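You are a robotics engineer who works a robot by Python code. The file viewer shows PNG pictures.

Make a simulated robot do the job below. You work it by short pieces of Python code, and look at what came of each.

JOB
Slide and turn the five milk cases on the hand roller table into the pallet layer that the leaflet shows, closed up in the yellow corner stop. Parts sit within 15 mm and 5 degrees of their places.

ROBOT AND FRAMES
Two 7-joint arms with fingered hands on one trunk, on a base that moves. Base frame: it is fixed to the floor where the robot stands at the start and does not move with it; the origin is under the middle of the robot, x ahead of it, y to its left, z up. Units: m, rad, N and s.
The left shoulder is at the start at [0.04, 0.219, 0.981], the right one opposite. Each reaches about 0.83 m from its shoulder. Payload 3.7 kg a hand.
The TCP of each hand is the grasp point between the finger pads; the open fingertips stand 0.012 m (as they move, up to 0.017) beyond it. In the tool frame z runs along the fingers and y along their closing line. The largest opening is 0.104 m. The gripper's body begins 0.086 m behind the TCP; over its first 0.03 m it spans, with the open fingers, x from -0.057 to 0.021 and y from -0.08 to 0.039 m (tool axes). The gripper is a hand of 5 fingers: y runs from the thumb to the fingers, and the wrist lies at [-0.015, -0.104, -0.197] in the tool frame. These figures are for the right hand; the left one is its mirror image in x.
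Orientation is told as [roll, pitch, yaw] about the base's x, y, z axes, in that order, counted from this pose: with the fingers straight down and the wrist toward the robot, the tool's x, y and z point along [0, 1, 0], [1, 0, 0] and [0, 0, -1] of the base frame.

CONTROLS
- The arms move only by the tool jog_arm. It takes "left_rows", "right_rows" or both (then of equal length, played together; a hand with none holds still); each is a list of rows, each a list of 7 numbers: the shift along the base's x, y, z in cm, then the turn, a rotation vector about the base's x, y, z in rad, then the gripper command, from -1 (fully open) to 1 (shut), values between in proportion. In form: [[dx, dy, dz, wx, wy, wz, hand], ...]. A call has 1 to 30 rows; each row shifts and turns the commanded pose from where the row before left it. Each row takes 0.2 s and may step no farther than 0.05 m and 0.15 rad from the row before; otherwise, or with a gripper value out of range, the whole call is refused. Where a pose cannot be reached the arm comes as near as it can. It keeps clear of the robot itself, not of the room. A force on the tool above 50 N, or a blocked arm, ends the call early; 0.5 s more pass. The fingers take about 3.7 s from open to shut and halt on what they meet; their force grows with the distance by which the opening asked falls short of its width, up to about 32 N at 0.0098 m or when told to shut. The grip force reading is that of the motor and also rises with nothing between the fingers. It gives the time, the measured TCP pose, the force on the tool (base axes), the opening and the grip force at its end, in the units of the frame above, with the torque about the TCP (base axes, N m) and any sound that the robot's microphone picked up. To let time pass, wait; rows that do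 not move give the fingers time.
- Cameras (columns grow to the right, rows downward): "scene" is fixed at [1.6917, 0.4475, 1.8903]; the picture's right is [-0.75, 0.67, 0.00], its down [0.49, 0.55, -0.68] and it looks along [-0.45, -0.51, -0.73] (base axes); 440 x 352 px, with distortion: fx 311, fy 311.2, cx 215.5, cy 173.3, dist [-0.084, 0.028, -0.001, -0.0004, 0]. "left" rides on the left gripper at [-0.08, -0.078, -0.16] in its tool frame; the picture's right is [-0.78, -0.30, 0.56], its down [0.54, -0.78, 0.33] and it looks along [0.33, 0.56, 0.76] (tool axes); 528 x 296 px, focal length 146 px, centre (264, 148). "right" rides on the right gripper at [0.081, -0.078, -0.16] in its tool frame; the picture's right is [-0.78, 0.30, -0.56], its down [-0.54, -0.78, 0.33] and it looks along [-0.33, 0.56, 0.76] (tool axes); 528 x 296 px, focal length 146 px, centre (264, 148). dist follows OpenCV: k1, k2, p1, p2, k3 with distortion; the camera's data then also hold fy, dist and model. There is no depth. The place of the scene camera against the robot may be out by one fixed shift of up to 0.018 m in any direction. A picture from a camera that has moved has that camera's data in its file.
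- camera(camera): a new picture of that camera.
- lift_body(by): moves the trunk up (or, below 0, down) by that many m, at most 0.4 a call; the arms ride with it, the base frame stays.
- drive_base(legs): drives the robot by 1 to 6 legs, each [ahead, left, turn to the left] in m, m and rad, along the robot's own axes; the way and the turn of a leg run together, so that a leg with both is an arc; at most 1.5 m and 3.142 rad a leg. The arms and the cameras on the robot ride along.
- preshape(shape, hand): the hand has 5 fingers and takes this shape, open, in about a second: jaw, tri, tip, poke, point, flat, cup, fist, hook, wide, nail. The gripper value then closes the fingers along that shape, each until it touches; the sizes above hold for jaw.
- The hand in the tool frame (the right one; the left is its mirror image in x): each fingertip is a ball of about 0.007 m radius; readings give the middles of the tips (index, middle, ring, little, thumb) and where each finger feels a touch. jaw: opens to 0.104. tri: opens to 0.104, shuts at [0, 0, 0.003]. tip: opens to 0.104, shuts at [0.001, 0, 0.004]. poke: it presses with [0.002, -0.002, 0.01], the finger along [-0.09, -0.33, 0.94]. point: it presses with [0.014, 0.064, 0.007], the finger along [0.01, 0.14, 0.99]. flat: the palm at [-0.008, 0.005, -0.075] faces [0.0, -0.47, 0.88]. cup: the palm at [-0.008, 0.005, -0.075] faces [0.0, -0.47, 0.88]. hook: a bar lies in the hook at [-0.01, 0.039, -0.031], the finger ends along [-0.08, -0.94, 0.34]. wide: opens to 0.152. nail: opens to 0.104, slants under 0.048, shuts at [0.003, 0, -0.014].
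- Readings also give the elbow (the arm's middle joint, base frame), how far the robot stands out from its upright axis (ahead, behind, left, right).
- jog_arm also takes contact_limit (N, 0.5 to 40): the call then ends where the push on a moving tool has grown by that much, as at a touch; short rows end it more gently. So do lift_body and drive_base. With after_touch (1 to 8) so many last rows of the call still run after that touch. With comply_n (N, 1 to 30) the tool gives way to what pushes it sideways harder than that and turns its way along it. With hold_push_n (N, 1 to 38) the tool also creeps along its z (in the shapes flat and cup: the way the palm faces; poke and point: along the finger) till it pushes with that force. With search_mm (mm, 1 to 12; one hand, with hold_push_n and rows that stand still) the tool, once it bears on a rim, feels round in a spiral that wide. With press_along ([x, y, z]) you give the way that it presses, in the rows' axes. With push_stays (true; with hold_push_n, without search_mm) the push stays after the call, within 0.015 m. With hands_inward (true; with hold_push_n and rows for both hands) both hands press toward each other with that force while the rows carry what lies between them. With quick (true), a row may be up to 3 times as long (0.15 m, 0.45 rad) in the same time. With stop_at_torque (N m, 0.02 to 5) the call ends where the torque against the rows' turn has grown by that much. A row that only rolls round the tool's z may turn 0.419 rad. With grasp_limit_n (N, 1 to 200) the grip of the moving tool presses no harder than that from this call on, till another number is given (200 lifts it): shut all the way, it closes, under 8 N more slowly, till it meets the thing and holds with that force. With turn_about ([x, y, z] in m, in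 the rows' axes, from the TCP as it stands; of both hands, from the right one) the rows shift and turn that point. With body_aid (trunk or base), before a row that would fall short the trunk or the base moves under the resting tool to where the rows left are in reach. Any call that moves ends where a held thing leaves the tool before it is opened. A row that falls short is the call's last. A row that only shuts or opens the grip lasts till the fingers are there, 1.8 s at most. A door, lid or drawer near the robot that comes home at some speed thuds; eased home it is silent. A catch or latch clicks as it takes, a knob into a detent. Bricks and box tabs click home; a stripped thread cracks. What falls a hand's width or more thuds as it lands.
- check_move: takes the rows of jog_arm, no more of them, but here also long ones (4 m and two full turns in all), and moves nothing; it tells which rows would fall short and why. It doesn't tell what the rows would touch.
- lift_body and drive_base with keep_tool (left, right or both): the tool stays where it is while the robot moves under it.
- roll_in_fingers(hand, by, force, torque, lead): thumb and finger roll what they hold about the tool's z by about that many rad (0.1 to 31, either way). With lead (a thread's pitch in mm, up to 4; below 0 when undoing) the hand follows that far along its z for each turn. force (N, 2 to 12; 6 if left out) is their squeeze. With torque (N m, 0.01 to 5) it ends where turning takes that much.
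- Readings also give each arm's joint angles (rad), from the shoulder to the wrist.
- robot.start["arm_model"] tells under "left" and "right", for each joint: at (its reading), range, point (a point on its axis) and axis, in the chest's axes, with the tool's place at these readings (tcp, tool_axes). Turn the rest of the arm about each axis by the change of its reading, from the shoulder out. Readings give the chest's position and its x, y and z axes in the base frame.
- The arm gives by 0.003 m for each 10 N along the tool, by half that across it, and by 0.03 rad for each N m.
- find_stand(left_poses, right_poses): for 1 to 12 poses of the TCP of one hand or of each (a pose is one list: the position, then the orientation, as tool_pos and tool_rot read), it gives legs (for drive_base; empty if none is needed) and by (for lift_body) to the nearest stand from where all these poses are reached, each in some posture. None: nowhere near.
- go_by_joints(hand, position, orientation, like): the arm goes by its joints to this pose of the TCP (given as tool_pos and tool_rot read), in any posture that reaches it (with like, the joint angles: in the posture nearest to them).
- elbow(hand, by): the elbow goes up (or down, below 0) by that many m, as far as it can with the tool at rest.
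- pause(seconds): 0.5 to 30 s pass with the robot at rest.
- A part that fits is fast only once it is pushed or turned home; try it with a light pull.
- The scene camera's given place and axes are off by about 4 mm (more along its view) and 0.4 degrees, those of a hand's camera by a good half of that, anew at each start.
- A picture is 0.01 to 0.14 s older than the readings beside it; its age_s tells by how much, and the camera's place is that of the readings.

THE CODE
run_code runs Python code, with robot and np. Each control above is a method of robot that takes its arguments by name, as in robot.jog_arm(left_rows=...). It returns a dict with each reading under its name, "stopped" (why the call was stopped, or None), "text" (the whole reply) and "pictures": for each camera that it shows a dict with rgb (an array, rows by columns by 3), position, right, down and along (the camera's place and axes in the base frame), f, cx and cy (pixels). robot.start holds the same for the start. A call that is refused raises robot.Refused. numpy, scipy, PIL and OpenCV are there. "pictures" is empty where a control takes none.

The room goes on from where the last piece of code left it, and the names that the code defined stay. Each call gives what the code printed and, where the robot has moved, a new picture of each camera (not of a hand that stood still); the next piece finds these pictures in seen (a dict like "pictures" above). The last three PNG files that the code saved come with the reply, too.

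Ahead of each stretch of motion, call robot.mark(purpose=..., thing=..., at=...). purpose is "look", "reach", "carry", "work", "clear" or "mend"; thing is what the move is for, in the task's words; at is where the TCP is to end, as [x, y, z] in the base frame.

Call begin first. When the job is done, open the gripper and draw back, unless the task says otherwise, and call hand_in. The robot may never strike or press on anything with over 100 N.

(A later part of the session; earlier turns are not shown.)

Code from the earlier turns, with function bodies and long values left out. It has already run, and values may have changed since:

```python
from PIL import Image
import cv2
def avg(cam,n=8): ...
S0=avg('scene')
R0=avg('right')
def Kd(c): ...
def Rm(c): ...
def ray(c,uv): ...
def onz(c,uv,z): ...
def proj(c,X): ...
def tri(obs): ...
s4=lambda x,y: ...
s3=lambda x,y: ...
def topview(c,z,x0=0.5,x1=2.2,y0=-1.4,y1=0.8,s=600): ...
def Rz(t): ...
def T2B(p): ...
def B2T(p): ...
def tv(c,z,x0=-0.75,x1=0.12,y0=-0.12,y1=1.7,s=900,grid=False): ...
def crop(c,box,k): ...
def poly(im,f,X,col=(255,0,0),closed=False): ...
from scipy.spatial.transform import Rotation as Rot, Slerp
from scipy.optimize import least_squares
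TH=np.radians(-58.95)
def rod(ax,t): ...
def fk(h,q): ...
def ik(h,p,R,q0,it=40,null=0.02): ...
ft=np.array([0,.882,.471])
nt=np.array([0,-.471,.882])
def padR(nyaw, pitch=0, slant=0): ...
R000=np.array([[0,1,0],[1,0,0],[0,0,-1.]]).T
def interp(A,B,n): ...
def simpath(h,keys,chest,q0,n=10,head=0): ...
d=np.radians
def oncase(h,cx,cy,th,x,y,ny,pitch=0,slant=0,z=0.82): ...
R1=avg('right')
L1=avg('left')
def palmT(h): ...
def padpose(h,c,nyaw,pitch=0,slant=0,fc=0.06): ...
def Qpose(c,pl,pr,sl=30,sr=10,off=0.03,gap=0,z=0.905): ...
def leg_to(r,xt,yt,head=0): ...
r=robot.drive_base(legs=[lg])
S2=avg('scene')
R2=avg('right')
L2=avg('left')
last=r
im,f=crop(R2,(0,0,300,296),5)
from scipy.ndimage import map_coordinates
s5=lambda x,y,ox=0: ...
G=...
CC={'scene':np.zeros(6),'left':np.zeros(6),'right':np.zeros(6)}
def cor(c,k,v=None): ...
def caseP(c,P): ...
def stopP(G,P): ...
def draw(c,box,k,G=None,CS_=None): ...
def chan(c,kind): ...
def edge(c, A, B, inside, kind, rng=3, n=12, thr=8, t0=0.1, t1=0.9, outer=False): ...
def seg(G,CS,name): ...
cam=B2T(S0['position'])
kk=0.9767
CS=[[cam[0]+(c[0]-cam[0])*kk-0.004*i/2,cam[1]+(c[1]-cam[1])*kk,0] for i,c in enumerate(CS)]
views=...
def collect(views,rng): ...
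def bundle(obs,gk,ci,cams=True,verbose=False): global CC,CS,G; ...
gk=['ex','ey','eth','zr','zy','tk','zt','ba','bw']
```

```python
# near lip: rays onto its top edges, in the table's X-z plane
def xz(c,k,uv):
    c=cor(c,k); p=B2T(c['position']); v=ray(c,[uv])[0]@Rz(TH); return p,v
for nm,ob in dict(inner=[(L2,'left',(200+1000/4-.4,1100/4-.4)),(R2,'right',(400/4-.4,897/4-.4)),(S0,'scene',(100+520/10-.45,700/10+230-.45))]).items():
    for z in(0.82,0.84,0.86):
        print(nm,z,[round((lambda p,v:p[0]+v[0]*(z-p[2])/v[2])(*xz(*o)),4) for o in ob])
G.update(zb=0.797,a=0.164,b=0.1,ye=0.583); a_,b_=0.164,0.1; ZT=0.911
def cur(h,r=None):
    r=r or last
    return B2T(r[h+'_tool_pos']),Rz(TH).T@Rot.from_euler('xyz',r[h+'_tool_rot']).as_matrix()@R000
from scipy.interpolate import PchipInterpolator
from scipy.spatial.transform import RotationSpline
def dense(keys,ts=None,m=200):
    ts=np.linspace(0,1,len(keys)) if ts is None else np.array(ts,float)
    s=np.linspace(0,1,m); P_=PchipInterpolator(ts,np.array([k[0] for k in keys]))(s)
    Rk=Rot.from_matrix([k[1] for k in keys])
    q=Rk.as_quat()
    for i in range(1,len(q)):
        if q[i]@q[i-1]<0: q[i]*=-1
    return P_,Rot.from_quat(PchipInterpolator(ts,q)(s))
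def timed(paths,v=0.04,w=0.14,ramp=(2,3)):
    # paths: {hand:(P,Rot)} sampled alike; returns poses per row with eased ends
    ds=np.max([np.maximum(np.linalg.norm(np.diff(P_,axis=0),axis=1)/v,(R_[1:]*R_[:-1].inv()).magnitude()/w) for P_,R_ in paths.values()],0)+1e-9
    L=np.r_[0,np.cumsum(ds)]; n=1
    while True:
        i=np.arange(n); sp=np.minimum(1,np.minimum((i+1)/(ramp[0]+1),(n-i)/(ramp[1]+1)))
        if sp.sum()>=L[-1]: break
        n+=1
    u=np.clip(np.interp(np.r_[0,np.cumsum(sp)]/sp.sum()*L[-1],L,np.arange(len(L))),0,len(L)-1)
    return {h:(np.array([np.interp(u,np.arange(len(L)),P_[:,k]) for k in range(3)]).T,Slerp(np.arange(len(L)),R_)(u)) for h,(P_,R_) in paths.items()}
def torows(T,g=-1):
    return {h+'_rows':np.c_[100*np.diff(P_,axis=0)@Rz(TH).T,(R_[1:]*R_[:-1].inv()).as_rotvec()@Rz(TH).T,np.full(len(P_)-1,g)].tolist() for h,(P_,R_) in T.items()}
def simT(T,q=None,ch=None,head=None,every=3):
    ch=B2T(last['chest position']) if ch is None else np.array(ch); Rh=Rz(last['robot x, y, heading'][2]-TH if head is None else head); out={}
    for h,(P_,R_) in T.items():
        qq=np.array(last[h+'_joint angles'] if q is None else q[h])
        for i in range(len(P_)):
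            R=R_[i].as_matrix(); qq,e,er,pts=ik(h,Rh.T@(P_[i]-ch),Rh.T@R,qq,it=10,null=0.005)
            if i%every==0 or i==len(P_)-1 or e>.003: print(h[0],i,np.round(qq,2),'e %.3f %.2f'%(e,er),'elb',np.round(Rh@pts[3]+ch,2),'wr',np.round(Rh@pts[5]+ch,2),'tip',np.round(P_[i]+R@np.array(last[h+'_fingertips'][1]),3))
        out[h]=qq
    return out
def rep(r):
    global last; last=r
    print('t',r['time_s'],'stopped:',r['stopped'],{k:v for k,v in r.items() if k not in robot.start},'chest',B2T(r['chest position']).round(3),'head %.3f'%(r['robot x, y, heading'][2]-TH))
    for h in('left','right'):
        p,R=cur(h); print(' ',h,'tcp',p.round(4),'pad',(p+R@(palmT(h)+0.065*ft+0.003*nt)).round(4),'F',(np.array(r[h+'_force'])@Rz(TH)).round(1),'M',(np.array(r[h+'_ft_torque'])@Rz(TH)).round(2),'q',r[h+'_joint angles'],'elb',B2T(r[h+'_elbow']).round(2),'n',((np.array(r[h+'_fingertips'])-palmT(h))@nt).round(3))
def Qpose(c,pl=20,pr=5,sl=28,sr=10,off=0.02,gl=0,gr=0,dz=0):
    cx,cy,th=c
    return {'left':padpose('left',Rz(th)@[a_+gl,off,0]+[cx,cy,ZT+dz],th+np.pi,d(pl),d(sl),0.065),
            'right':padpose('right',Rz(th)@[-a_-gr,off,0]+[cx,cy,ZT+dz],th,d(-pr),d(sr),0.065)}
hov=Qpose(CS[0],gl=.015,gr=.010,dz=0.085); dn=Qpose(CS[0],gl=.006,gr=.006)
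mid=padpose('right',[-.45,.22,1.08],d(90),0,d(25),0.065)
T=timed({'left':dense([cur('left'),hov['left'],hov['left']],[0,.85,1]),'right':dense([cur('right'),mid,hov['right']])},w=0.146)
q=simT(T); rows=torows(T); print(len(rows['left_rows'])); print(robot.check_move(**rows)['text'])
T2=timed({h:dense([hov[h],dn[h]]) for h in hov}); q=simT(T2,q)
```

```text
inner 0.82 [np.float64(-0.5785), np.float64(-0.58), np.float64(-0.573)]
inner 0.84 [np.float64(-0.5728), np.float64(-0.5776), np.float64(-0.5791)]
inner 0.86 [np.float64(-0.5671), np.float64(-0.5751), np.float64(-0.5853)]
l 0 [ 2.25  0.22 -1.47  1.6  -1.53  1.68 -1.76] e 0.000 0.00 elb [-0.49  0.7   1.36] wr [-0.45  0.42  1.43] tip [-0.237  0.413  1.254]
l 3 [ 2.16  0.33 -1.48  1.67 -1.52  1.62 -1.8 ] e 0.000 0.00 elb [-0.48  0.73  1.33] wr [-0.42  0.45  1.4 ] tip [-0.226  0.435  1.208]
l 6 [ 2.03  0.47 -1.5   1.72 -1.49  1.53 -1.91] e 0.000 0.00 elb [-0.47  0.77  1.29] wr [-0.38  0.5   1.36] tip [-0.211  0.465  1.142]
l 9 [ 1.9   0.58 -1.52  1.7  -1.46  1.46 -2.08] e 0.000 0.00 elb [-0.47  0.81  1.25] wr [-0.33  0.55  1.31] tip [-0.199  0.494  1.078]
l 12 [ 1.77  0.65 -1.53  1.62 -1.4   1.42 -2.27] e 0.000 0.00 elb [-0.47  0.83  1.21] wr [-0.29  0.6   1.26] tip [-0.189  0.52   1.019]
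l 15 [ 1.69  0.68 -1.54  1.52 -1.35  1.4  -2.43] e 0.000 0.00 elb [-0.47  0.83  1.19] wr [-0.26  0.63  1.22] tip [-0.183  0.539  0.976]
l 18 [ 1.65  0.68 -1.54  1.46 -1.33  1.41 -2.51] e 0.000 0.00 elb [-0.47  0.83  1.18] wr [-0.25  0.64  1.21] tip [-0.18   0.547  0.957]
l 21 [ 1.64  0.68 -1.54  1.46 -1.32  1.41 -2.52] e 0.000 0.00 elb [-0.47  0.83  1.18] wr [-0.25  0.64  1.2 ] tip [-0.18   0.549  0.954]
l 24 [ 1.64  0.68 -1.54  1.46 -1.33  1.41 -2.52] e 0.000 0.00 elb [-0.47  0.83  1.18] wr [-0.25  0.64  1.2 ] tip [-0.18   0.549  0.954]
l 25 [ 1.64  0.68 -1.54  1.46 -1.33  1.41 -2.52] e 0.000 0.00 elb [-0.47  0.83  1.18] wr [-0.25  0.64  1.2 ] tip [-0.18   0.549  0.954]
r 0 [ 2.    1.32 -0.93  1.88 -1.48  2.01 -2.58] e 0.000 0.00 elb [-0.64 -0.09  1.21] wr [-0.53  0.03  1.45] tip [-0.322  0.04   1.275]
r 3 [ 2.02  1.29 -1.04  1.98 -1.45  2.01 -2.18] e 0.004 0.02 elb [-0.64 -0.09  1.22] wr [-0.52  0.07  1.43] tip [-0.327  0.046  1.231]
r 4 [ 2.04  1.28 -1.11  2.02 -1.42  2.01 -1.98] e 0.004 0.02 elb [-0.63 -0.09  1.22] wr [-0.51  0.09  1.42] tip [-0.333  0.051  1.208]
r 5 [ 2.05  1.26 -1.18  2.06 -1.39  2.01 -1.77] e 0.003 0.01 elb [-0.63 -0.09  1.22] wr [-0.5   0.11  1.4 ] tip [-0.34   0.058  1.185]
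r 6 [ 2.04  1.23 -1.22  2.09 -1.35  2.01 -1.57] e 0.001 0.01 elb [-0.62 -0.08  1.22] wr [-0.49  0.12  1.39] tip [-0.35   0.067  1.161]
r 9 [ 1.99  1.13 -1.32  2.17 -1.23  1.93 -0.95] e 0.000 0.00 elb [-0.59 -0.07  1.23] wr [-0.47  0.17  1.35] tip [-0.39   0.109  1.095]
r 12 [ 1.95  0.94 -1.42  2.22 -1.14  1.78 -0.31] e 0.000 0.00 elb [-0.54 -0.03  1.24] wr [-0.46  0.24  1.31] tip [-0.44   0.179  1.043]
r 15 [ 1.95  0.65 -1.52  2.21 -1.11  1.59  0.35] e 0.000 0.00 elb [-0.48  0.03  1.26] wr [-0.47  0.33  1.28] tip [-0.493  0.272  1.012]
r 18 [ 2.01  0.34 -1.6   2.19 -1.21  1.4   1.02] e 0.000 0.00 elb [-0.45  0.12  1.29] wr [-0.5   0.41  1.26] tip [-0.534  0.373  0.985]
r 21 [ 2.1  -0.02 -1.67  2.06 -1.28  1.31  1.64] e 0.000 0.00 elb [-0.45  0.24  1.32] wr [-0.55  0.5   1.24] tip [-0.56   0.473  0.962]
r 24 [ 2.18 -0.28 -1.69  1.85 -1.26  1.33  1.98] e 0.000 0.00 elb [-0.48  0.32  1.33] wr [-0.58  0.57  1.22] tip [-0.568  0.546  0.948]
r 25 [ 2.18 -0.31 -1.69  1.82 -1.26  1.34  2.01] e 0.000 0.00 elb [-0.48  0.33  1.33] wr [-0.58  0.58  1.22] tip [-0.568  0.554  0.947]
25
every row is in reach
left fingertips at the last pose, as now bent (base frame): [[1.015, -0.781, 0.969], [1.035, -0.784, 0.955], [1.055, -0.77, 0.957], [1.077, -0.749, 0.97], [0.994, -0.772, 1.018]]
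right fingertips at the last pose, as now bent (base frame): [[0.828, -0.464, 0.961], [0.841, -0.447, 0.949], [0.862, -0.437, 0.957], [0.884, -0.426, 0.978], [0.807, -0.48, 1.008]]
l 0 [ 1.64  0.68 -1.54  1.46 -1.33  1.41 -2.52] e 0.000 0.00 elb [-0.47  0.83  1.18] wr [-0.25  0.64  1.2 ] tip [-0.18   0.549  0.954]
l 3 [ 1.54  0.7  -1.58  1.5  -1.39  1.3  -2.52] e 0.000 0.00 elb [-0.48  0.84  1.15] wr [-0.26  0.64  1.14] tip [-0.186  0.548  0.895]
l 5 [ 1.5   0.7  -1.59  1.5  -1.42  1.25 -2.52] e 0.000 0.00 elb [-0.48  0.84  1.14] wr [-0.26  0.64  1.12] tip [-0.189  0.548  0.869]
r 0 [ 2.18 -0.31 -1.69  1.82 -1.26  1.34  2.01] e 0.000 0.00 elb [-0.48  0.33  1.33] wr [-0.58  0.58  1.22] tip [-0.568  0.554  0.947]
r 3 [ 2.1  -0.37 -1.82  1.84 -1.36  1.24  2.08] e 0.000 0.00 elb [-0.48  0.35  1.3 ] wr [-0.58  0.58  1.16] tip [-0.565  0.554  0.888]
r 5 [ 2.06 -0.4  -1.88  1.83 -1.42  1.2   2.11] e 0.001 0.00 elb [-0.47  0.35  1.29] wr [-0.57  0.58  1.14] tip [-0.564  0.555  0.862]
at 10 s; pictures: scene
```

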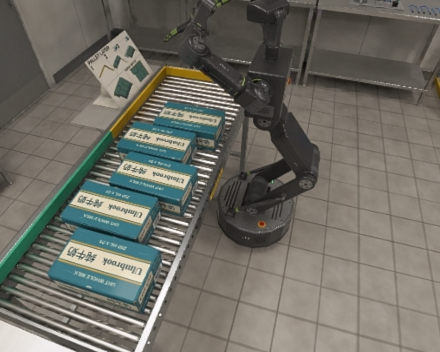

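```python
def casepath(keys,ts=None,m=200):
    ts=np.linspace(0,1,len(keys)) if ts is None else ts
    return PchipInterpolator(ts,np.array(keys,float))(np.linspace(0,1,m))
def corners(c): return (np.array([[a_,b_,0],[a_,-b_,0],[-a_,-b_,0],[-a_,b_,0]])@Rz(c[2]).T)[:,:2]+c[:2]
def stack(Ks): return {h:(np.array([k[h][0] for k in Ks]),Rot.from_matrix([k[h][1] for k in Ks])) for h in Ks[0]}
cp=casepath([CS[0],(-.365,.46,d(8)),(-.335,.39,d(35)),(-.29,.33,d(68)),(-.22,.28,d(90)),(-.10,.25,d(90))])
cn=np.array([corners(c) for c in cp]); print('ymax',cn[:,:,1].max(),'xmin',cn[:,:,0].min())
kw=dict(pl=20,pr=6,sl=26,sr=14,off=0.02)
hov=Qpose(CS[0],gl=.015,gr=.010,dz=0.085,**kw); dn=Qpose(CS[0],gl=.006,gr=.006,**kw)
T=timed({'left':dense([cur('left'),hov['left'],hov['left']],[0,.9,1]),'right':dense([cur('right'),mid,hov['right']])},w=0.146)
Ks=[{h:(T[h][0][i],T[h][1][i].as_matrix()) for h in T} for i in (0,6,12,18,-1)]+[dn]+[Qpose(c,**kw) for c in cp[19::20]]
TT=stack(Ks); print(robot.check_move(**torows(TT))['text'])
q=simT(T,every=99); simT(stack(Ks[4:]),q,every=1)
```

```text
ymax 0.6434991968469082 xmin -0.5487746600331603
every row is in reach
left fingertips at the last pose, as now bent (base frame): [[0.975, -0.926, 0.884], [0.977, -0.906, 0.869], [0.964, -0.886, 0.871], [0.944, -0.864, 0.885], [0.967, -0.946, 0.933]]
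right fingertips at the last pose, as now bent (base frame): [[0.677, -1.096, 0.877], [0.66, -1.083, 0.865], [0.65, -1.062, 0.872], [0.641, -1.038, 0.893], [0.695, -1.115, 0.924]]
l 0 [ 2.25  0.22 -1.47  1.6  -1.53  1.68 -1.76] e 0.000 0.00 elb [-0.49  0.7   1.36] wr [-0.45  0.42  1.43] tip [-0.237  0.413  1.254]
l 25 [ 1.64  0.66 -1.53  1.42 -1.3   1.44 -2.53] e 0.000 0.00 elb [-0.47  0.83  1.18] wr [-0.24  0.64  1.2 ] tip [-0.181  0.549  0.954]
r 0 [ 2.    1.32 -0.93  1.88 -1.48  2.01 -2.58] e 0.000 0.00 elb [-0.64 -0.09  1.21] wr [-0.53  0.03  1.45] tip [-0.322  0.04   1.275]
r 3 [ 2.02  1.29 -1.04  1.98 -1.45  2.01 -2.18] e 0.004 0.02 elb [-0.64 -0.09  1.22] wr [-0.52  0.07  1.43] tip [-0.327  0.046  1.231]
r 4 [ 2.04  1.28 -1.11  2.02 -1.42  2.01 -1.98] e 0.004 0.02 elb [-0.63 -0.09  1.22] wr [-0.51  0.09  1.42] tip [-0.332  0.051  1.208]
r 5 [ 2.05  1.26 -1.17  2.05 -1.38  2.01 -1.78] e 0.003 0.01 elb [-0.63 -0.09  1.22] wr [-0.5   0.1   1.41] tip [-0.34   0.058  1.185]
r 25 [ 2.15 -0.3  -1.7   1.78 -1.21  1.35  1.94] e 0.000 0.00 elb [-0.48  0.33  1.32] wr [-0.56  0.59  1.22] tip [-0.571  0.554  0.948]
l 0 [ 1.64  0.66 -1.53  1.42 -1.3   1.44 -2.53] e 0.000 0.00 elb [-0.47  0.83  1.18] wr [-0.24  0.64  1.2 ] tip [-0.181  0.549  0.954]
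l 1 [ 1.5   0.69 -1.59  1.47 -1.39  1.28 -2.54] e 0.000 0.00 elb [-0.47  0.83  1.14] wr [-0.25  0.64  1.12] tip [-0.19   0.548  0.869]
l 2 [ 1.5   0.61 -1.6   1.47 -1.41  1.26 -2.43] e 0.000 0.00 elb [-0.46  0.82  1.14] wr [-0.25  0.61  1.12] tip [-0.189  0.515  0.869]
l 3 [ 1.51  0.54 -1.61  1.45 -1.44  1.23 -2.29] e 0.000 0.00 elb [-0.45  0.8   1.14] wr [-0.25  0.58  1.12] tip [-0.181  0.491  0.869]
l 4 [ 1.52  0.52 -1.63  1.49 -1.51  1.18 -2.03] e 0.000 0.00 elb [-0.45  0.79  1.15] wr [-0.26  0.56  1.12] tip [-0.177  0.489  0.869]
l 5 [ 1.55  0.53 -1.67  1.6  -1.62  1.15 -1.62] e 0.000 0.00 elb [-0.45  0.79  1.15] wr [-0.29  0.55  1.12] tip [-0.184  0.501  0.869]
l 6 [ 1.57  0.5  -1.7   1.69 -1.75  1.17 -1.16] e 0.000 0.00 elb [-0.44  0.78  1.16] wr [-0.32  0.52  1.12] tip [-0.202  0.508  0.869]
l 7 [ 1.58  0.42 -1.72  1.73 -1.84  1.24 -0.75] e 0.000 0.00 elb [-0.43  0.76  1.16] wr [-0.34  0.49  1.12] tip [-0.224  0.505  0.869]
l 8 [ 1.58  0.3  -1.72  1.67 -1.88  1.33 -0.43] e 0.000 0.00 elb [-0.42  0.72  1.16] wr [-0.34  0.44  1.12] tip [-0.238  0.489  0.869]
l 9 [ 1.58  0.17 -1.71  1.5  -1.87  1.36 -0.35] e 0.000 0.00 elb [-0.41  0.68  1.16] wr [-0.32  0.41  1.12] tip [-0.225  0.467  0.869]
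l 10 [ 1.56  0.05 -1.7   1.18 -1.83  1.32 -0.54] e 0.000 0.00 elb [-0.41  0.65  1.15] wr [-0.27  0.39  1.12] tip [-0.172  0.45   0.869]
l 11 [ 1.52 -0.19 -1.66  0.6  -1.76  1.27 -0.89] e 0.000 0.00 elb [-0.42  0.57  1.14] wr [-0.2   0.38  1.12] tip [-0.104  0.437  0.869]
r 0 [ 2.15 -0.3  -1.7   1.78 -1.21  1.35  1.94] e 0.000 0.00 elb [-0.48  0.33  1.32] wr [-0.56  0.59  1.22] tip [-0.571  0.554  0.948]
r 1 [ 2.03 -0.39 -1.89  1.79 -1.35  1.19  2.02] e 0.000 0.00 elb [-0.47  0.35  1.28] wr [-0.56  0.59  1.14] tip [-0.567  0.554  0.863]
r 2 [ 2.05 -0.26 -1.93  1.94 -1.41  1.15  2.01] e 0.000 0.00 elb [-0.46  0.31  1.29] wr [-0.55  0.54  1.14] tip [-0.554  0.508  0.863]
r 3 [ 2.07 -0.11 -1.98  2.11 -1.49  1.11  1.96] e 0.000 0.00 elb [-0.45  0.27  1.3 ] wr [-0.54  0.49  1.14] tip [-0.544  0.454  0.863]
r 4 [ 2.09  0.1  -2.07  2.29 -1.62  1.05  1.76] e 0.000 0.00 elb [-0.45  0.2   1.31] wr [-0.53  0.42  1.14] tip [-0.526  0.383  0.863]
r 5 [ 2.14  0.4  -2.23  2.4  -1.74  0.96  1.32] e 0.000 0.00 elb [-0.47  0.1   1.31] wr [-0.5   0.34  1.14] tip [-0.491  0.303  0.863]
r 6 [ 2.21  0.68 -2.41  2.35 -1.7   0.86  0.65] e 0.000 0.00 elb [-0.51  0.02  1.3 ] wr [-0.46  0.26  1.14] tip [-0.439  0.23   0.863]
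r 7 [ 2.22  0.85 -2.47  2.14 -1.49  0.84 -0.1 ] e 0.000 0.00 elb [-0.54 -0.02  1.28] wr [-0.4   0.19  1.14] tip [-0.373  0.172  0.863]
r 8 [ 2.12  0.89 -2.4   1.84 -1.27  0.91 -0.74] e 0.000 0.00 elb [-0.54 -0.03  1.26] wr [-0.33  0.14  1.14] tip [-0.3    0.129  0.863]
r 9 [ 1.99  0.83 -2.3   1.53 -1.12  1.01 -1.13] e 0.000 0.00 elb [-0.51 -0.01  1.24] wr [-0.27  0.11  1.14] tip [-0.237  0.102  0.863]
r 10 [ 1.87  0.72 -2.23  1.22 -1.02  1.09 -1.31] e 0.000 0.00 elb [-0.49  0.01  1.22] wr [-0.22  0.09  1.14] tip [-0.184  0.085  0.863]
r 11 [ 1.69  0.49 -2.13  0.64 -0.9   1.26 -1.58] e 0.000 0.00 elb [-0.44  0.08  1.19] wr [-0.15  0.08  1.14] tip [-0.116  0.072  0.863]
at 10 s; pictures: scene
```

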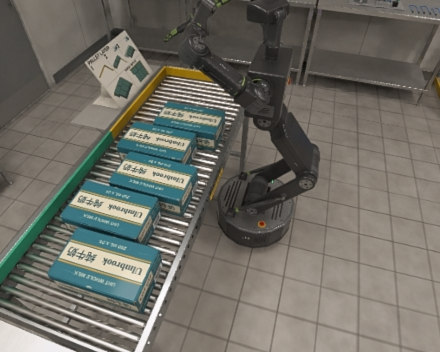

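```python
robot.mark(purpose='reach',thing='first milk case',at=T2B(dn['right'][0]).tolist())
rep(robot.jog_arm(**torows(T)))
print(hov['left'][0],hov['right'][0])
S3=avg('scene',4); R3=avg('right',4); L3=avg('left',4)
draw(cor(L3,'left'),(0,0,528,296),3,CS_=CS[:1]).save('l.png');draw(cor(R3,'right'),(0,0,528,296),3,CS_=CS[:1]).save('r.png');draw(cor(S3,'scene'),(80,0,300,200),5).save('s.png')
```

```text
t 15.7 stopped: None {"left joints allow a turn about the tool's z of": [0.349, -1.396], "right joints allow a turn about the tool's z of": [0.873, -0.175]} chest [-0.768  0.432  1.162] head 0.006
  left tcp [-0.2788  0.5683  0.9999] pad [-0.2046  0.5657  0.9971] F [ 0.  -0.7  0. ] M [ 0.03 -0.02  0.  ] q [1.618, 0.663, -1.497, 1.421, -1.321, 1.461, -2.517] elb [-0.47  0.83  1.18] n [0.006 0.001 0.002 0.001 0.001]
  right tcp [-0.4865  0.5567  1.0171] pad [-0.5587  0.5595  0.9997] F [-0.6 -0.2 -0.9] M [-0.02  0.01 -0.02] q [1.993, -0.288, -1.604, 1.778, -1.328, 1.511, 1.984] elb [-0.46  0.32  1.28] n [0.006 0.001 0.002 0.001 0.001]
[-0.27858031  0.56659679  0.99851839] [-0.48532693  0.55439468  1.01384074]
at 16 s; pictures: scene, right, left, l.png, r.png, s.png
```

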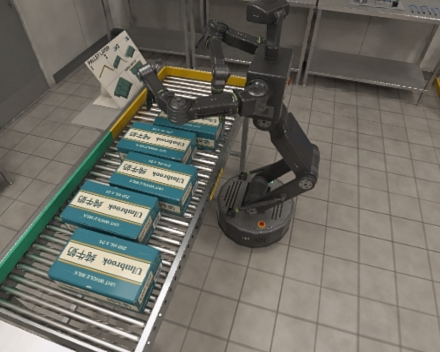

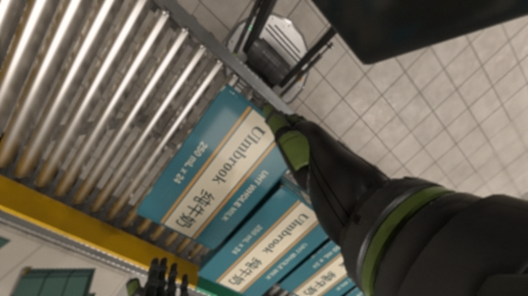

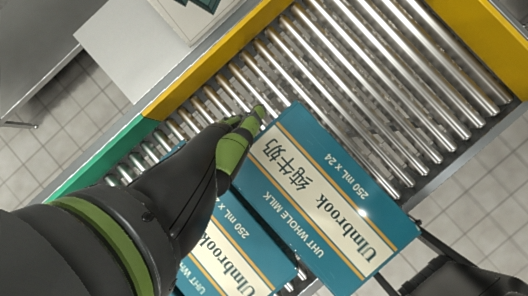

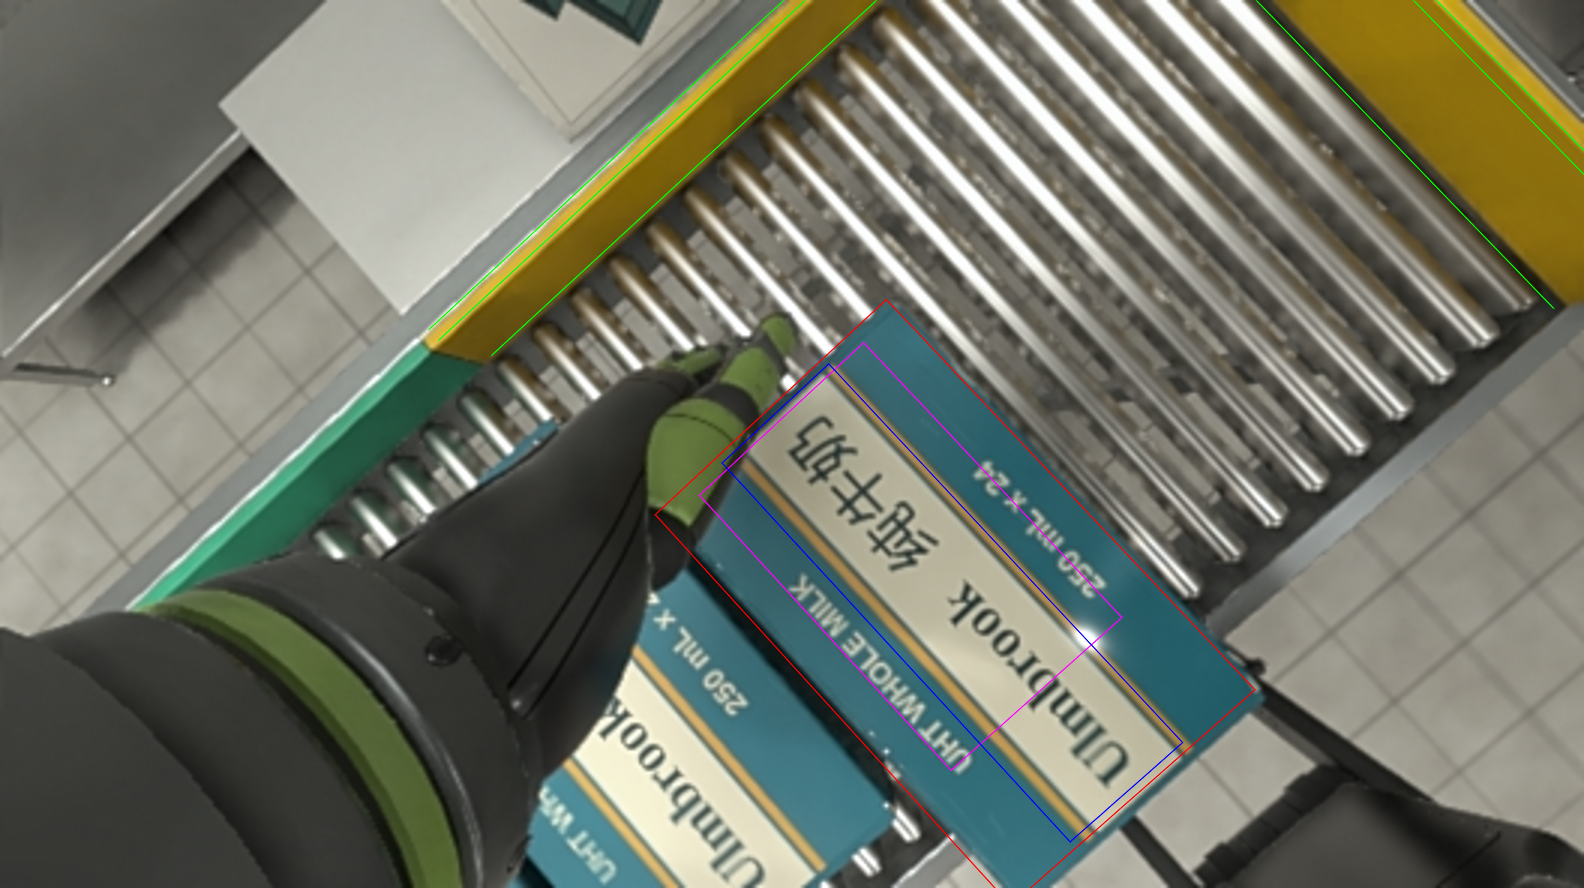

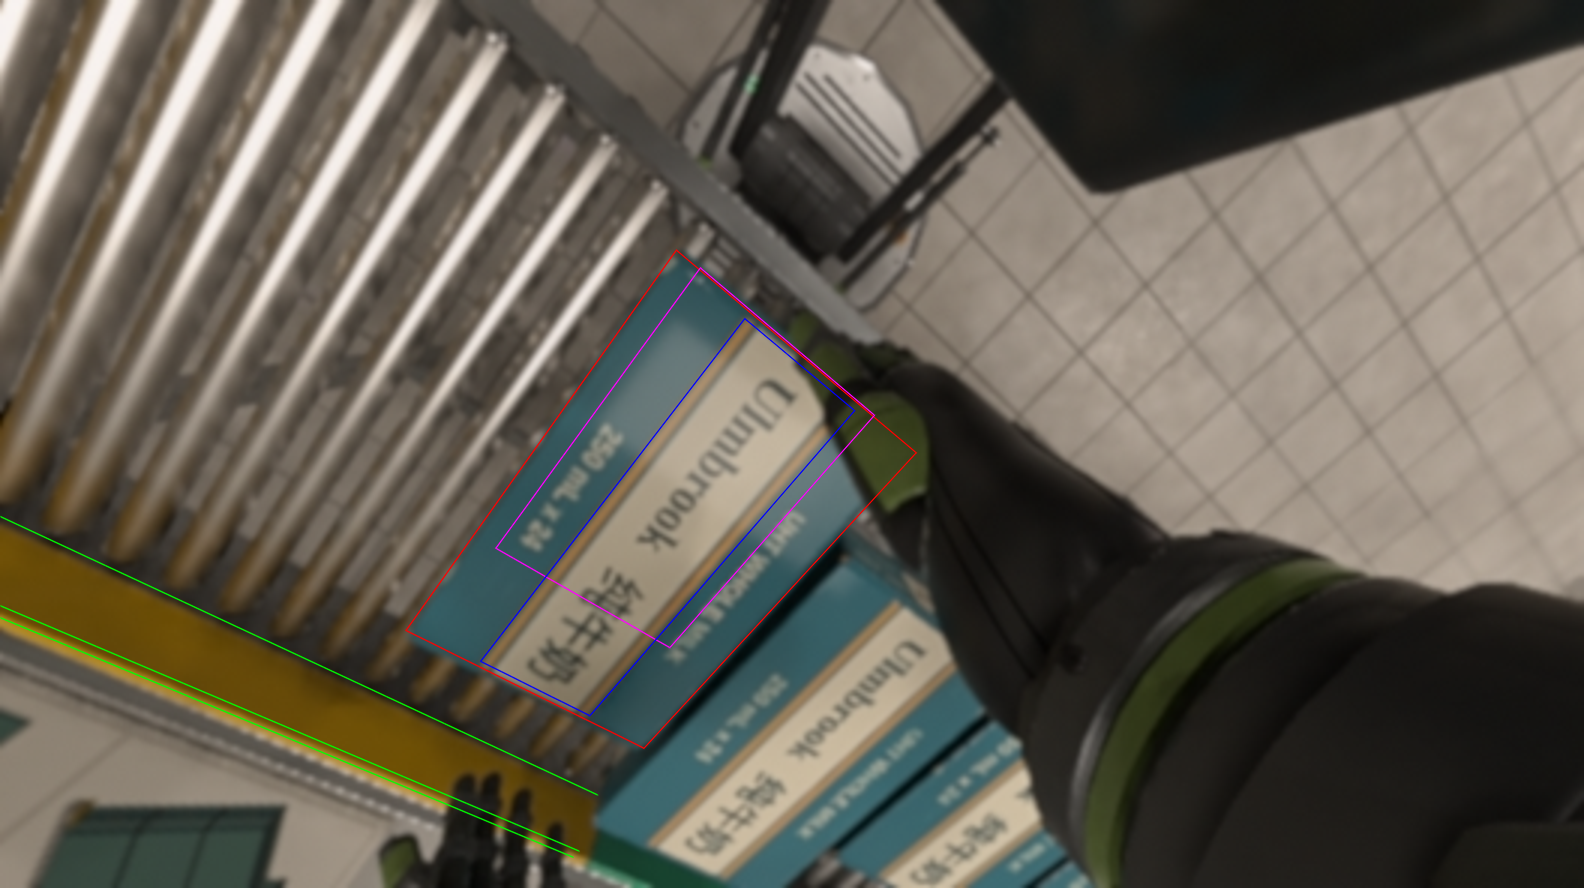

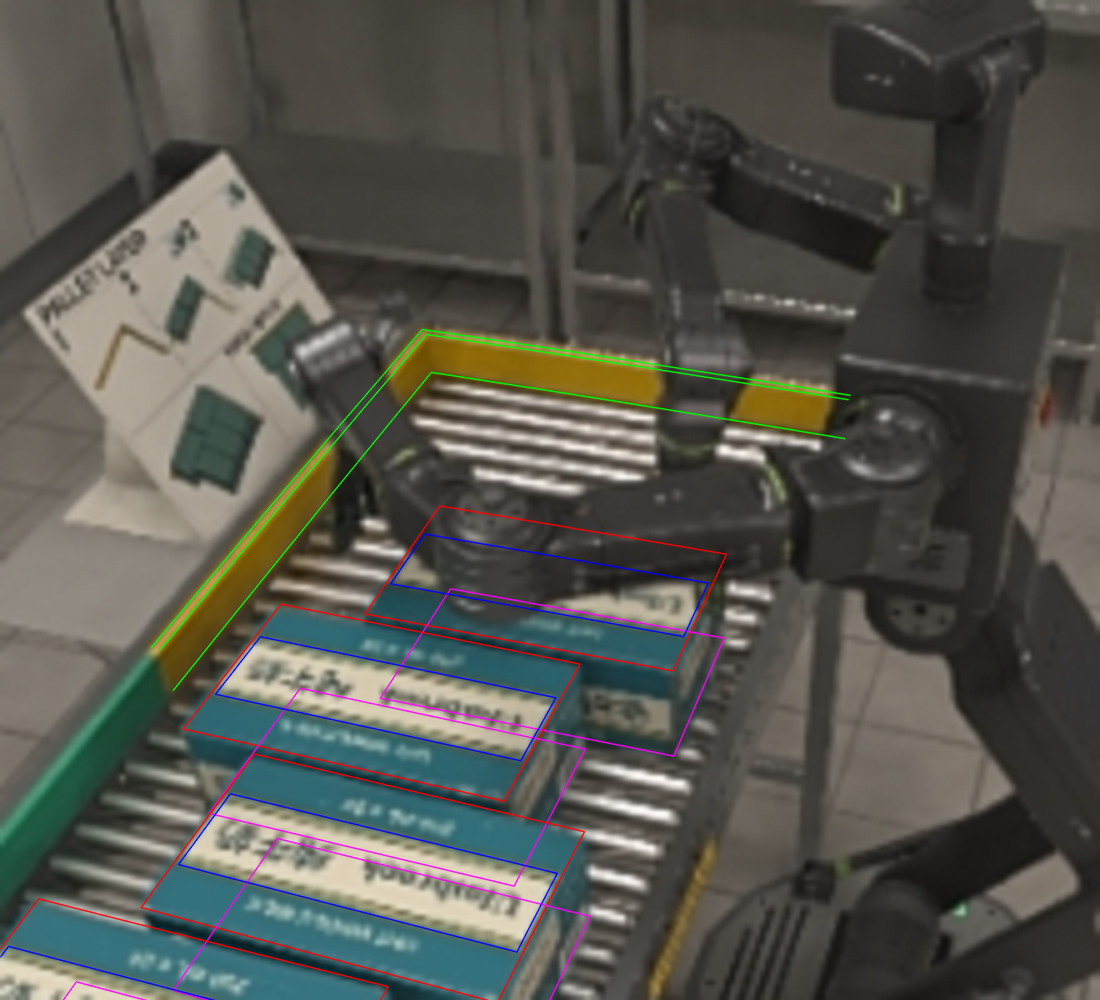

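```python
views+=[('left',L3,[('band',0,e) for e in 'fnlr']+[('stop',e) for e in('ft','fb','et','eb')]),
        ('right',R3,[('band',0,e) for e in 'flr']+[('band',1,e) for e in 'flr']+[('stop',e) for e in('ft','fb')])]
for rng in(4,2.5,2): bundle(collect(views,rng),gk,range(5))
print({k:round(float(v),4) for k,v in G.items()}); print(np.round(CS,4)); print({k:v.round(4) for k,v in CC.items()})
if abs(CS[0][0]+.383)<.005 and abs(G['zt']-.911)<.006:
    ZT=G['zt']; dn=Qpose(CS[0],gl=.005,gr=.005,**kw)
    rep(robot.jog_arm(**torows(timed({h:dense([cur(h),dn[h]]) for h in dn},v=0.025,ramp=(1,3)))))
    print(dn['left'][0],dn['right'][0])
```

```text
{'ex': -0.0068, 'ey': 0.0059, 'eth': 0.0049, 'zr': 0.8686, 'zy': 0.812, 'tk': 0.0109, 'ye': 0.583, 'yl': 0.7, 'zt': 0.9167, 'zb': 0.797, 'a': 0.164, 'b': 0.1, 'ba': 0.1592, 'bw': 0.0455}
[[-0.3862  0.5388  0.0202]
 [-0.2956  0.7509  0.    ]
 [-0.3765  0.9637 -0.0135]
 [-0.2852  1.178   0.0062]
 [-0.3865  1.3918  0.0275]]
{'scene': array([ 0.0044,  0.0017, -0.0087, -0.0001, -0.0008, -0.003 ]), 'left': array([-0.0029,  0.0001,  0.0008,  0.0009, -0.002 ,  0.0029]), 'right': array([ 0.003 ,  0.0017, -0.0045,  0.0022, -0.0036,  0.0064])}
t 17.4 stopped: None {'left_touch': [[-0.0119, 0.0647, -0.0381], None, None, None, None], "left joints allow a turn about the tool's z of": [0.349, -1.745], "right joints allow a turn about the tool's z of": [1.396, -0.349]} chest [-0.767  0.431  1.162] head 0.006
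  left tcp [-0.2914  0.5641  0.9187] pad [-0.2172  0.5616  0.9166] F [ 1.7 -0.4  0.1] M [ 0.06 -0.    0.05] q [1.499, 0.696, -1.574, 1.504, -1.407, 1.29, -2.503] elb [-0.48  0.84  1.14] n [0.004 0.001 0.002 0.001 0.001]
  right tcp [-0.483   0.5518  0.9328] pad [-0.555   0.5547  0.9148] F [-0.4  0.   0.6] M [-0.03 -0.02  0.05] q [1.635, -0.297, -1.672, 1.81, -1.662, 1.618, 2.059] elb [-0.43  0.32  1.18] n [0.006 0.001 0.002 0.001 0.001]
[-0.29178665  0.56479386  0.91919879] [-0.48350623  0.55239476  0.93452114]
at 17 s; pictures: scene, right, left
```

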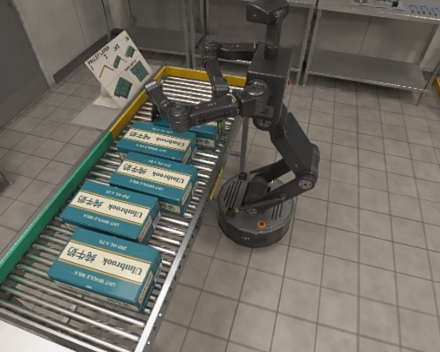

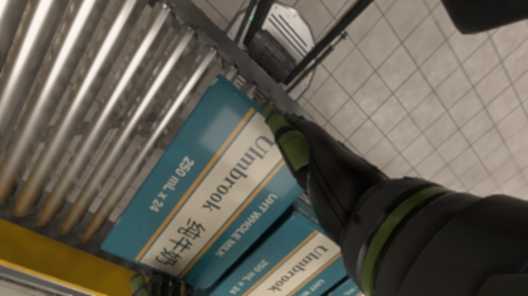

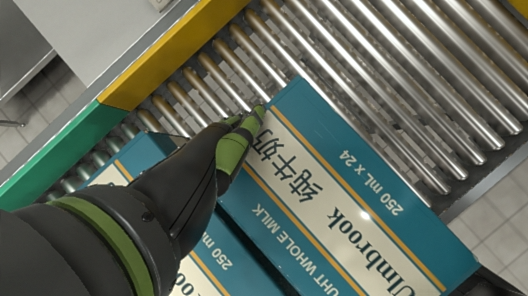

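```python
def touches(h):
    p,R=cur(h); return [None if t is None else (p+R@np.array(t)).round(4).tolist() for t in last.get(h+'_touch',[])]
def rep(r):
    global last; last=r
    print('t',r['time_s'],'stopped:',r['stopped'],{k:v for k,v in r.items() if k not in robot.start and 'allow' not in k and '_touch' not in k},'chest',B2T(r['chest position']).round(3),'head %.3f'%(r['robot x, y, heading'][2]-TH))
    for h in('left','right'):
        p,R=cur(h); print(' ',h,'tcp',p.round(4),'pad',(p+R@(palmT(h)+0.065*ft+0.003*nt)).round(4),'F',(np.array(r[h+'_force'])@Rz(TH)).round(1),'M',(np.array(r[h+'_ft_torque'])@Rz(TH)).round(2),'q',r[h+'_joint angles'],'elb',B2T(r[h+'_elbow']).round(2),'n',((np.array(r[h+'_fingertips'])-palmT(h))@nt).round(3))
        if h+'_touch' in r: print('     touch',touches(h))
print(touches('left'))
robot.mark(purpose='work',thing='first milk case',at=T2B(Qpose((-.107,.25,d(90)),**kw)['right'][0]).tolist())
z=[[0,0,0,0,0,0,-1]]*3
rep(robot.jog_arm(left_rows=z,right_rows=z,hold_push_n=20,hands_inward=True))
```

```text
[[-0.2189, 0.5411, 0.9178], None, None, None, None]
t 18.5 stopped: None {'left_mean force': [2.82, -5.17, -0.35], 'right_mean force': [-3.82, 6.23, 1.36]} chest [-0.767  0.431  1.163] head 0.006
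  left tcp [-0.3027  0.5638  0.9217] pad [-0.2284  0.5613  0.9199] F [ 9.2  0.4 -0.7] M [-0.04  0.05 -0.09] q [1.501, 0.719, -1.573, 1.557, -1.415, 1.285, -2.475] elb [-0.48  0.84  1.14] n [-0.002  0.001  0.002 -0.002  0.001]
     touch [[-0.2195, 0.5373, 0.9182], [-0.22, 0.5615, 0.9182], None, [-0.2212, 0.6072, 0.9178], None]
  right tcp [-0.4772  0.5528  0.9336] pad [-0.5495  0.5557  0.9168] F [-11.4  -0.6   1.9] M [ 0.02  0.29 -0.08] q [1.632, -0.284, -1.672, 1.787, -1.653, 1.609, 2.019] elb [-0.43  0.32  1.18] n [-0.002  0.001  0.002 -0.001  0.001]
     touch [[-0.5529, 0.5362, 0.9171], None, None, [-0.5528, 0.6006, 0.918], None]
at 18 s; pictures: scene, right, left
```

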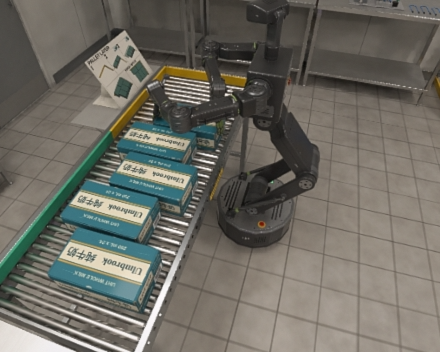

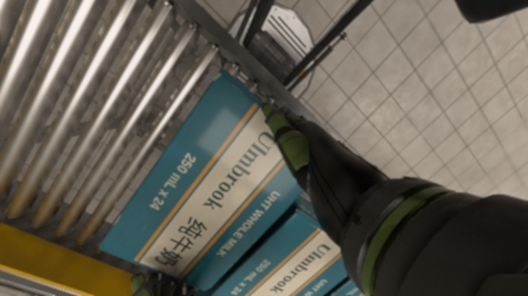

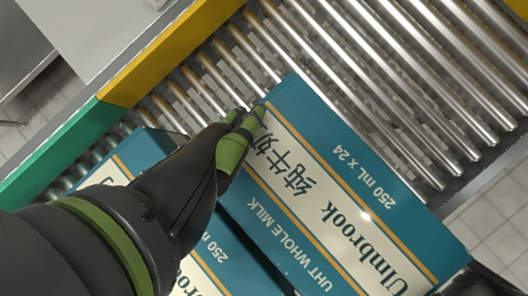

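```python
a_,b_=0.1665,0.1025; ZT=0.918; G.update(a=a_,b=b_,zb=0.805)
def carry(keys,n,force,ts=None,ramp=(3,3),**k):
    cp=casepath(keys,ts,400); ds=np.linalg.norm(np.diff(cp,axis=0)*[1,1,0.17],axis=1); L=np.r_[0,np.cumsum(ds)]
    i=np.arange(n); sp=np.minimum(1,np.minimum((i+1)/(ramp[0]+1),(n-i)/(ramp[1]+1)))
    u=np.r_[0,np.cumsum(sp)]/sp.sum()*L[-1]; c=np.array([np.interp(u,L,cp[:,j]) for j in range(3)]).T; dc=np.diff(c,axis=0)
    rows=np.c_[100*np.c_[dc[:,:2],np.zeros(n)]@Rz(TH).T,np.zeros((n,2)),dc[:,2],-np.ones(n)].tolist()
    ta=(T2B([keys[0][0],keys[0][1],ZT])-np.array(last['right_tool_pos'])).tolist()
    return robot.jog_arm(left_rows=rows,right_rows=rows,hold_push_n=force,hands_inward=True,turn_about=ta,**k)
keys=[tuple(CS[0]),(-.372,.455,d(7)),(-.345,.385,d(35)),(-.305,.33,d(68)),(-.25,.29,d(90))]
cn=np.array([corners(c) for c in casepath(keys)]); print('ymax',cn[:,:,1].max(),'xmin',cn[:,:,0].min())
rep(carry(keys,24,24,ramp=(5,3)))
```

```text
ymax 0.6445871831328265 xmin -0.5547038981635308
t 23.9 stopped: None {} chest [-0.772  0.428  1.162] head 0.006
  left tcp [-0.2867  0.3694  0.9282] pad [-0.2869  0.4436  0.9307] F [-7.2 26.6 12.1] M [ 1.51 -0.02  1.52] q [1.562, 0.152, -1.651, 1.621, -1.906, 1.538, -0.19] elb [-0.41  0.68  1.16] n [-0.009  0.002  0.002  0.002  0.001]
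     touch [[-0.2605, 0.4663, 0.9181], [-0.2717, 0.4692, 0.8891], None, None, None]
  right tcp [-0.2472  0.1914  0.9295] pad [-0.2567  0.1193  0.9144] F [-12.5 -25.6   3.7] M [-0.87  0.35 -1.35] q [1.651, 0.93, -1.759, 1.569, -1.447, 1.295, -0.915] elb [-0.52 -0.03  1.18] n [0.002 0.001 0.002 0.001 0.001]
     touch [[-0.2339, 0.1114, 0.9085], None, None, None, None]
at 24 s; pictures: scene, right, left
```

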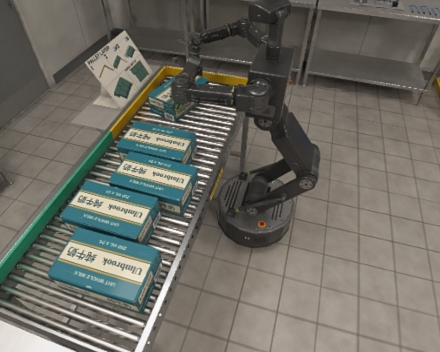

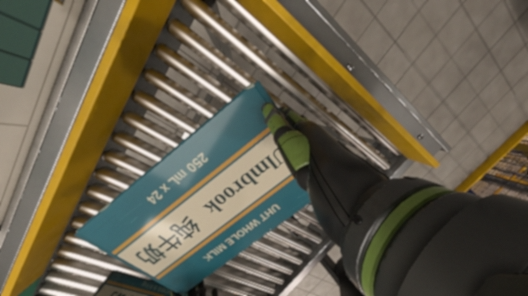

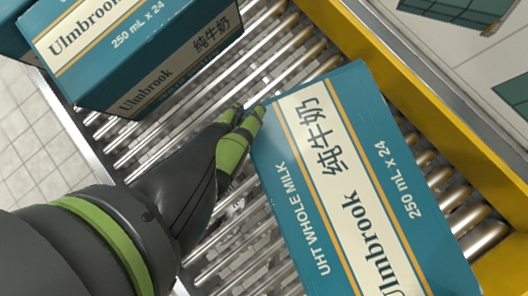

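```python
def snap(n=3): return {k:avg(k,n) for k in('scene','left','right')}
def coarse(V,cams,c0,dx=.06,dth=30):
    A,W=G['ba'],G['bw']; xs=np.linspace(-A+.01,A-.01,14); ys=np.linspace(-W+.01,W-.01,6)
    def ring(m): return np.r_[np.c_[xs,0*xs+W+m],np.c_[xs,0*xs-W-m],np.c_[0*ys+A+m,ys],np.c_[0*ys-A-m,ys]]
    s=500; maps=[cv2.GaussianBlur(np.clip(chan({'rgb':tv(cor(V[k],k),G['zt'],-.8,.2,-.2,1.8,s)},'warm'),-25,15),(0,0),1.5) for k in cams]
    M=sum(maps); best=(-1e9,)
    gx,gy=np.meshgrid(np.arange(-dx,dx+1e-6,.003),np.arange(-dx,dx+1e-6,.003)); g=np.c_[gx.ravel(),gy.ravel()]+c0[:2]
    for th in c0[2]+d(np.arange(-dth,dth+.1,1.)):
        sc=0
        for m,sg in((-.006,1),(.006,-1)):
            P_=g[:,None]+ring(m)@Rz(th)[:2,:2].T
            sc=sc+sg*map_coordinates(M,[(.2-P_[...,0])*s,(1.8-P_[...,1])*s],order=1).sum(1)
        j=sc.argmax()
        if sc[j]>best[0]: best=(sc[j],[*g[j],th])
    return best[1]
def locate(V,i,cams,c0=None,dx=.06,dth=30):
    CS[i]=coarse(V,cams,np.array(CS[i] if c0 is None else c0),dx,dth); c=list(CS[i])
    for ks in ([[k] for k in cams] if len(cams)>1 else [])+[cams]:
        CS[i]=list(c)
        for rng in(3,2):
            ob=collect([(k,V[k],[('band',i,e) for e in 'fnlr']) for k in ks],rng)
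            if ob: bundle(ob,[],[i],cams=False)
        print('case',i+1,ks,np.round(CS[i][:2],4),'%.1f deg'%np.degrees(CS[i][2]),[(o[2][2],len(o[3])) for o in ob])
def show(V,cams,name='top.png',y0=-0.1,y1=0.95,s=700):
    ims=[]
    for k in cams:
        im=tv(cor(V[k],k),G['zt'],-.68,.1,y0,y1,s); f=lambda P_:np.c_[(y1-P_[:,1])*s,(.1-P_[:,0])*s]
        for c in CS: cv2.polylines(im,[np.round(f(corners(np.array(c)))*8).astype(np.int32)],True,(255,0,0),1,cv2.LINE_AA,3)
        cv2.polylines(im,[np.round(f(B2T(stopP(G,[[0,1.5,0],[0,0,0],[-.57,0,0],[-.57,1.5,0]])))*8).astype(np.int32)],False,(0,255,0),1,cv2.LINE_AA,3)
        ims.append(im)
    Image.fromarray(np.hstack(ims)).save(name)
V=snap(); locate(V,0,['left','right'],(-.25,.29,d(75))); locate(V,1,['scene'],dx=.02,dth=5); show(V,['left','right'])
for h in('left','right'): print(h,np.degrees(Rot.from_matrix(cur(h)[1]@Qpose((-.25,.29,d(90)),**kw)[h][1].T).as_rotvec()))
```

```text
case 1 ['left'] [-0.2269  0.2808] 73.5 deg [('f', 6), ('r', 12)]
case 1 ['right'] [-0.2235  0.2825] 73.7 deg [('f', 6), ('l', 12)]
case 1 ['left', 'right'] [-0.227  0.281] 73.5 deg [('f', 6), ('r', 12), ('f', 6), ('l', 11), ('r', 12)]
case 2 ['scene'] [-0.2958  0.7508] -0.2 deg [('f', 6), ('n', 6), ('l', 12), ('r', 12)]
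left [ 3.85403382 -0.36948617  3.31222221]
right [-2.02881593  1.46884554 -3.77871148]
at 24 s; pictures: top.png
```

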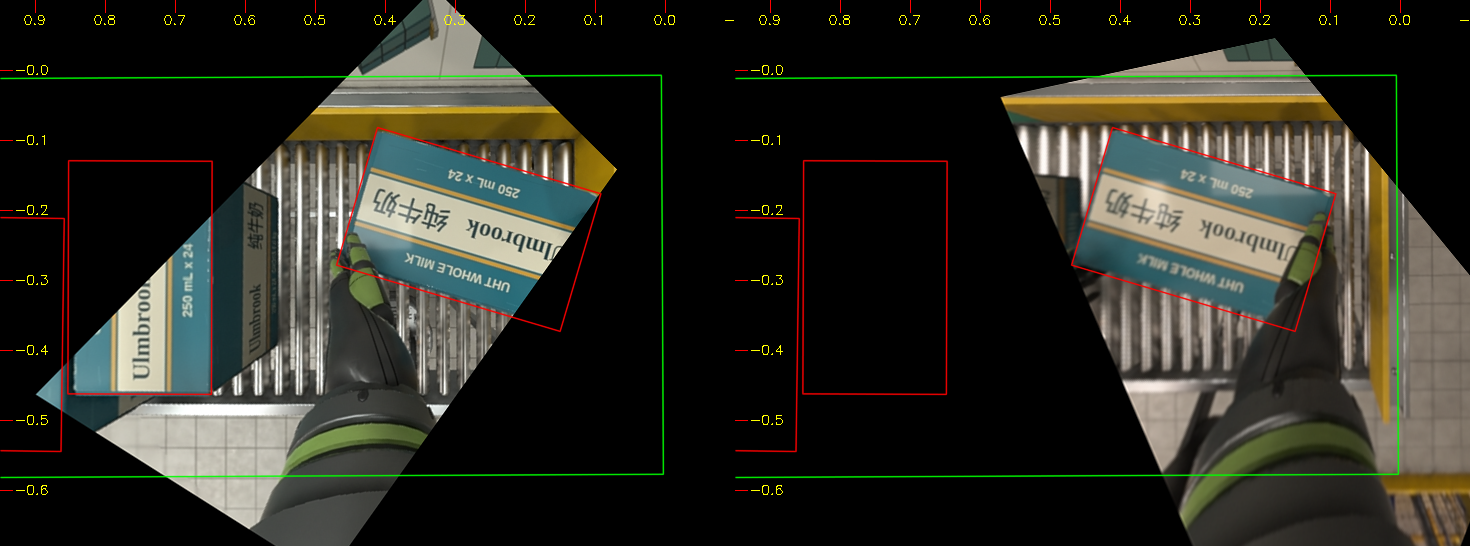

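```python
def moved(h,shift,rv=(0,0,0),about=None,base=None):
    p,R=cur(h) if base is None else base
    c=p+R@(palmT(h)+0.065*ft+0.003*nt) if about is None else np.array(about)
    Q=Rot.from_rotvec(rv).as_matrix(); return c+np.array(shift)+Q@(p-c),Q@R
S_=np.linspace(0,1,60)
TT=stack([{'left':moved('left',s*np.array([.128,-.058,0]),(0,0,-s*d(3))),'right':moved('right',s*np.array([.168,-.046,0]),(0,-s*d(12),s*d(2)),touches('right')[0])} for s in S_])
T=timed(TT,v=0.015,ramp=(2,5)); simT(T,every=5); rows=torows(T); ck=robot.check_move(**rows)['text']; print(ck.split('\n')[0])
if ck.startswith('every'):
    rep(robot.jog_arm(**rows,hold_push_n=28,hands_inward=True))
    V=snap(); locate(V,0,['left','right'],(-.12,.23,d(88))); show(V,['left','right'])
```

```text
l 0 [ 1.57  0.15 -1.65  1.62 -1.9   1.54 -0.19] e 0.000 0.00 elb [-0.42  0.68  1.16] wr [-0.37  0.39  1.14] tip [-0.275  0.469  0.889]
l 5 [ 1.57  0.05 -1.65  1.38 -1.89  1.48 -0.35] e 0.000 0.00 elb [-0.42  0.65  1.16] wr [-0.32  0.37  1.14] tip [-0.23   0.449  0.889]
l 10 [ 1.56 -0.11 -1.65  1.   -1.86  1.42 -0.58] e 0.000 0.00 elb [-0.42  0.6   1.16] wr [-0.27  0.35  1.14] tip [-0.174  0.423  0.889]
l 15 [ 1.54 -0.22 -1.64  0.73 -1.84  1.38 -0.74] e 0.000 0.00 elb [-0.43  0.56  1.15] wr [-0.24  0.34  1.14] tip [-0.146  0.41   0.889]
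r 0 [ 1.65  0.94 -1.76  1.57 -1.45  1.29 -0.92] e 0.000 0.00 elb [-0.53 -0.03  1.18] wr [-0.28  0.12  1.14] tip [-0.255  0.103  0.867]
r 5 [ 1.61  0.84 -1.73  1.34 -1.44  1.25 -1.08] e 0.000 0.00 elb [-0.51 -0.01  1.17] wr [-0.24  0.11  1.14] tip [-0.193  0.087  0.865]
r 10 [ 1.56  0.69 -1.69  0.96 -1.41  1.19 -1.33] e 0.000 0.00 elb [-0.47  0.03  1.16] wr [-0.19  0.09  1.13] tip [-0.116  0.067  0.864]
r 15 [ 1.53  0.56 -1.65  0.68 -1.38  1.18 -1.5 ] e 0.000 0.00 elb [-0.45  0.06  1.15] wr [-0.16  0.08  1.13] tip [-0.078  0.057  0.863]
every row is in reach
t 27.4 stopped: None {} chest [-0.778  0.426  1.162] head 0.006
  left tcp [-0.1758  0.3157  0.9292] pad [-0.1772  0.3899  0.932 ] F [-34.7  23.4  15.9] M [1.72 0.42 3.63] q [1.539, -0.197, -1.625, 0.784, -1.847, 1.428, -0.653] elb [-0.42  0.57  1.15] n [ 0.004 -0.     0.003  0.003  0.001]
     touch [[-0.1527, 0.401, 0.9183], [-0.1775, 0.4055, 0.9184], [-0.2101, 0.4059, 0.9139], None, None]
  right tcp [-0.0823  0.1327  0.929 ] pad [-0.0854  0.0604  0.9123] F [ -7.7 -23.5  -0.7] M [-0.39  0.21 -1.1 ] q [1.518, 0.517, -1.625, 0.559, -1.372, 1.201, -1.59] elb [-0.44  0.07  1.15] n [0.002 0.001 0.002 0.001 0.001]
     touch [[-0.0602, 0.0531, 0.909], None, None, None, None]
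case 1 ['left'] [-0.1328  0.231 ] 80.8 deg [('f', 5), ('l', 6), ('r', 6)]
case 1 ['right'] [-0.1322  0.2336] 82.8 deg [('f', 3), ('l', 10), ('r', 5)]
case 1 ['left', 'right'] [-0.1336  0.2309] 83.5 deg [('f', 4), ('l', 2), ('r', 8), ('f', 3), ('l', 10), ('r', 8)]
at 27 s; pictures: scene, right, left, top.png
```

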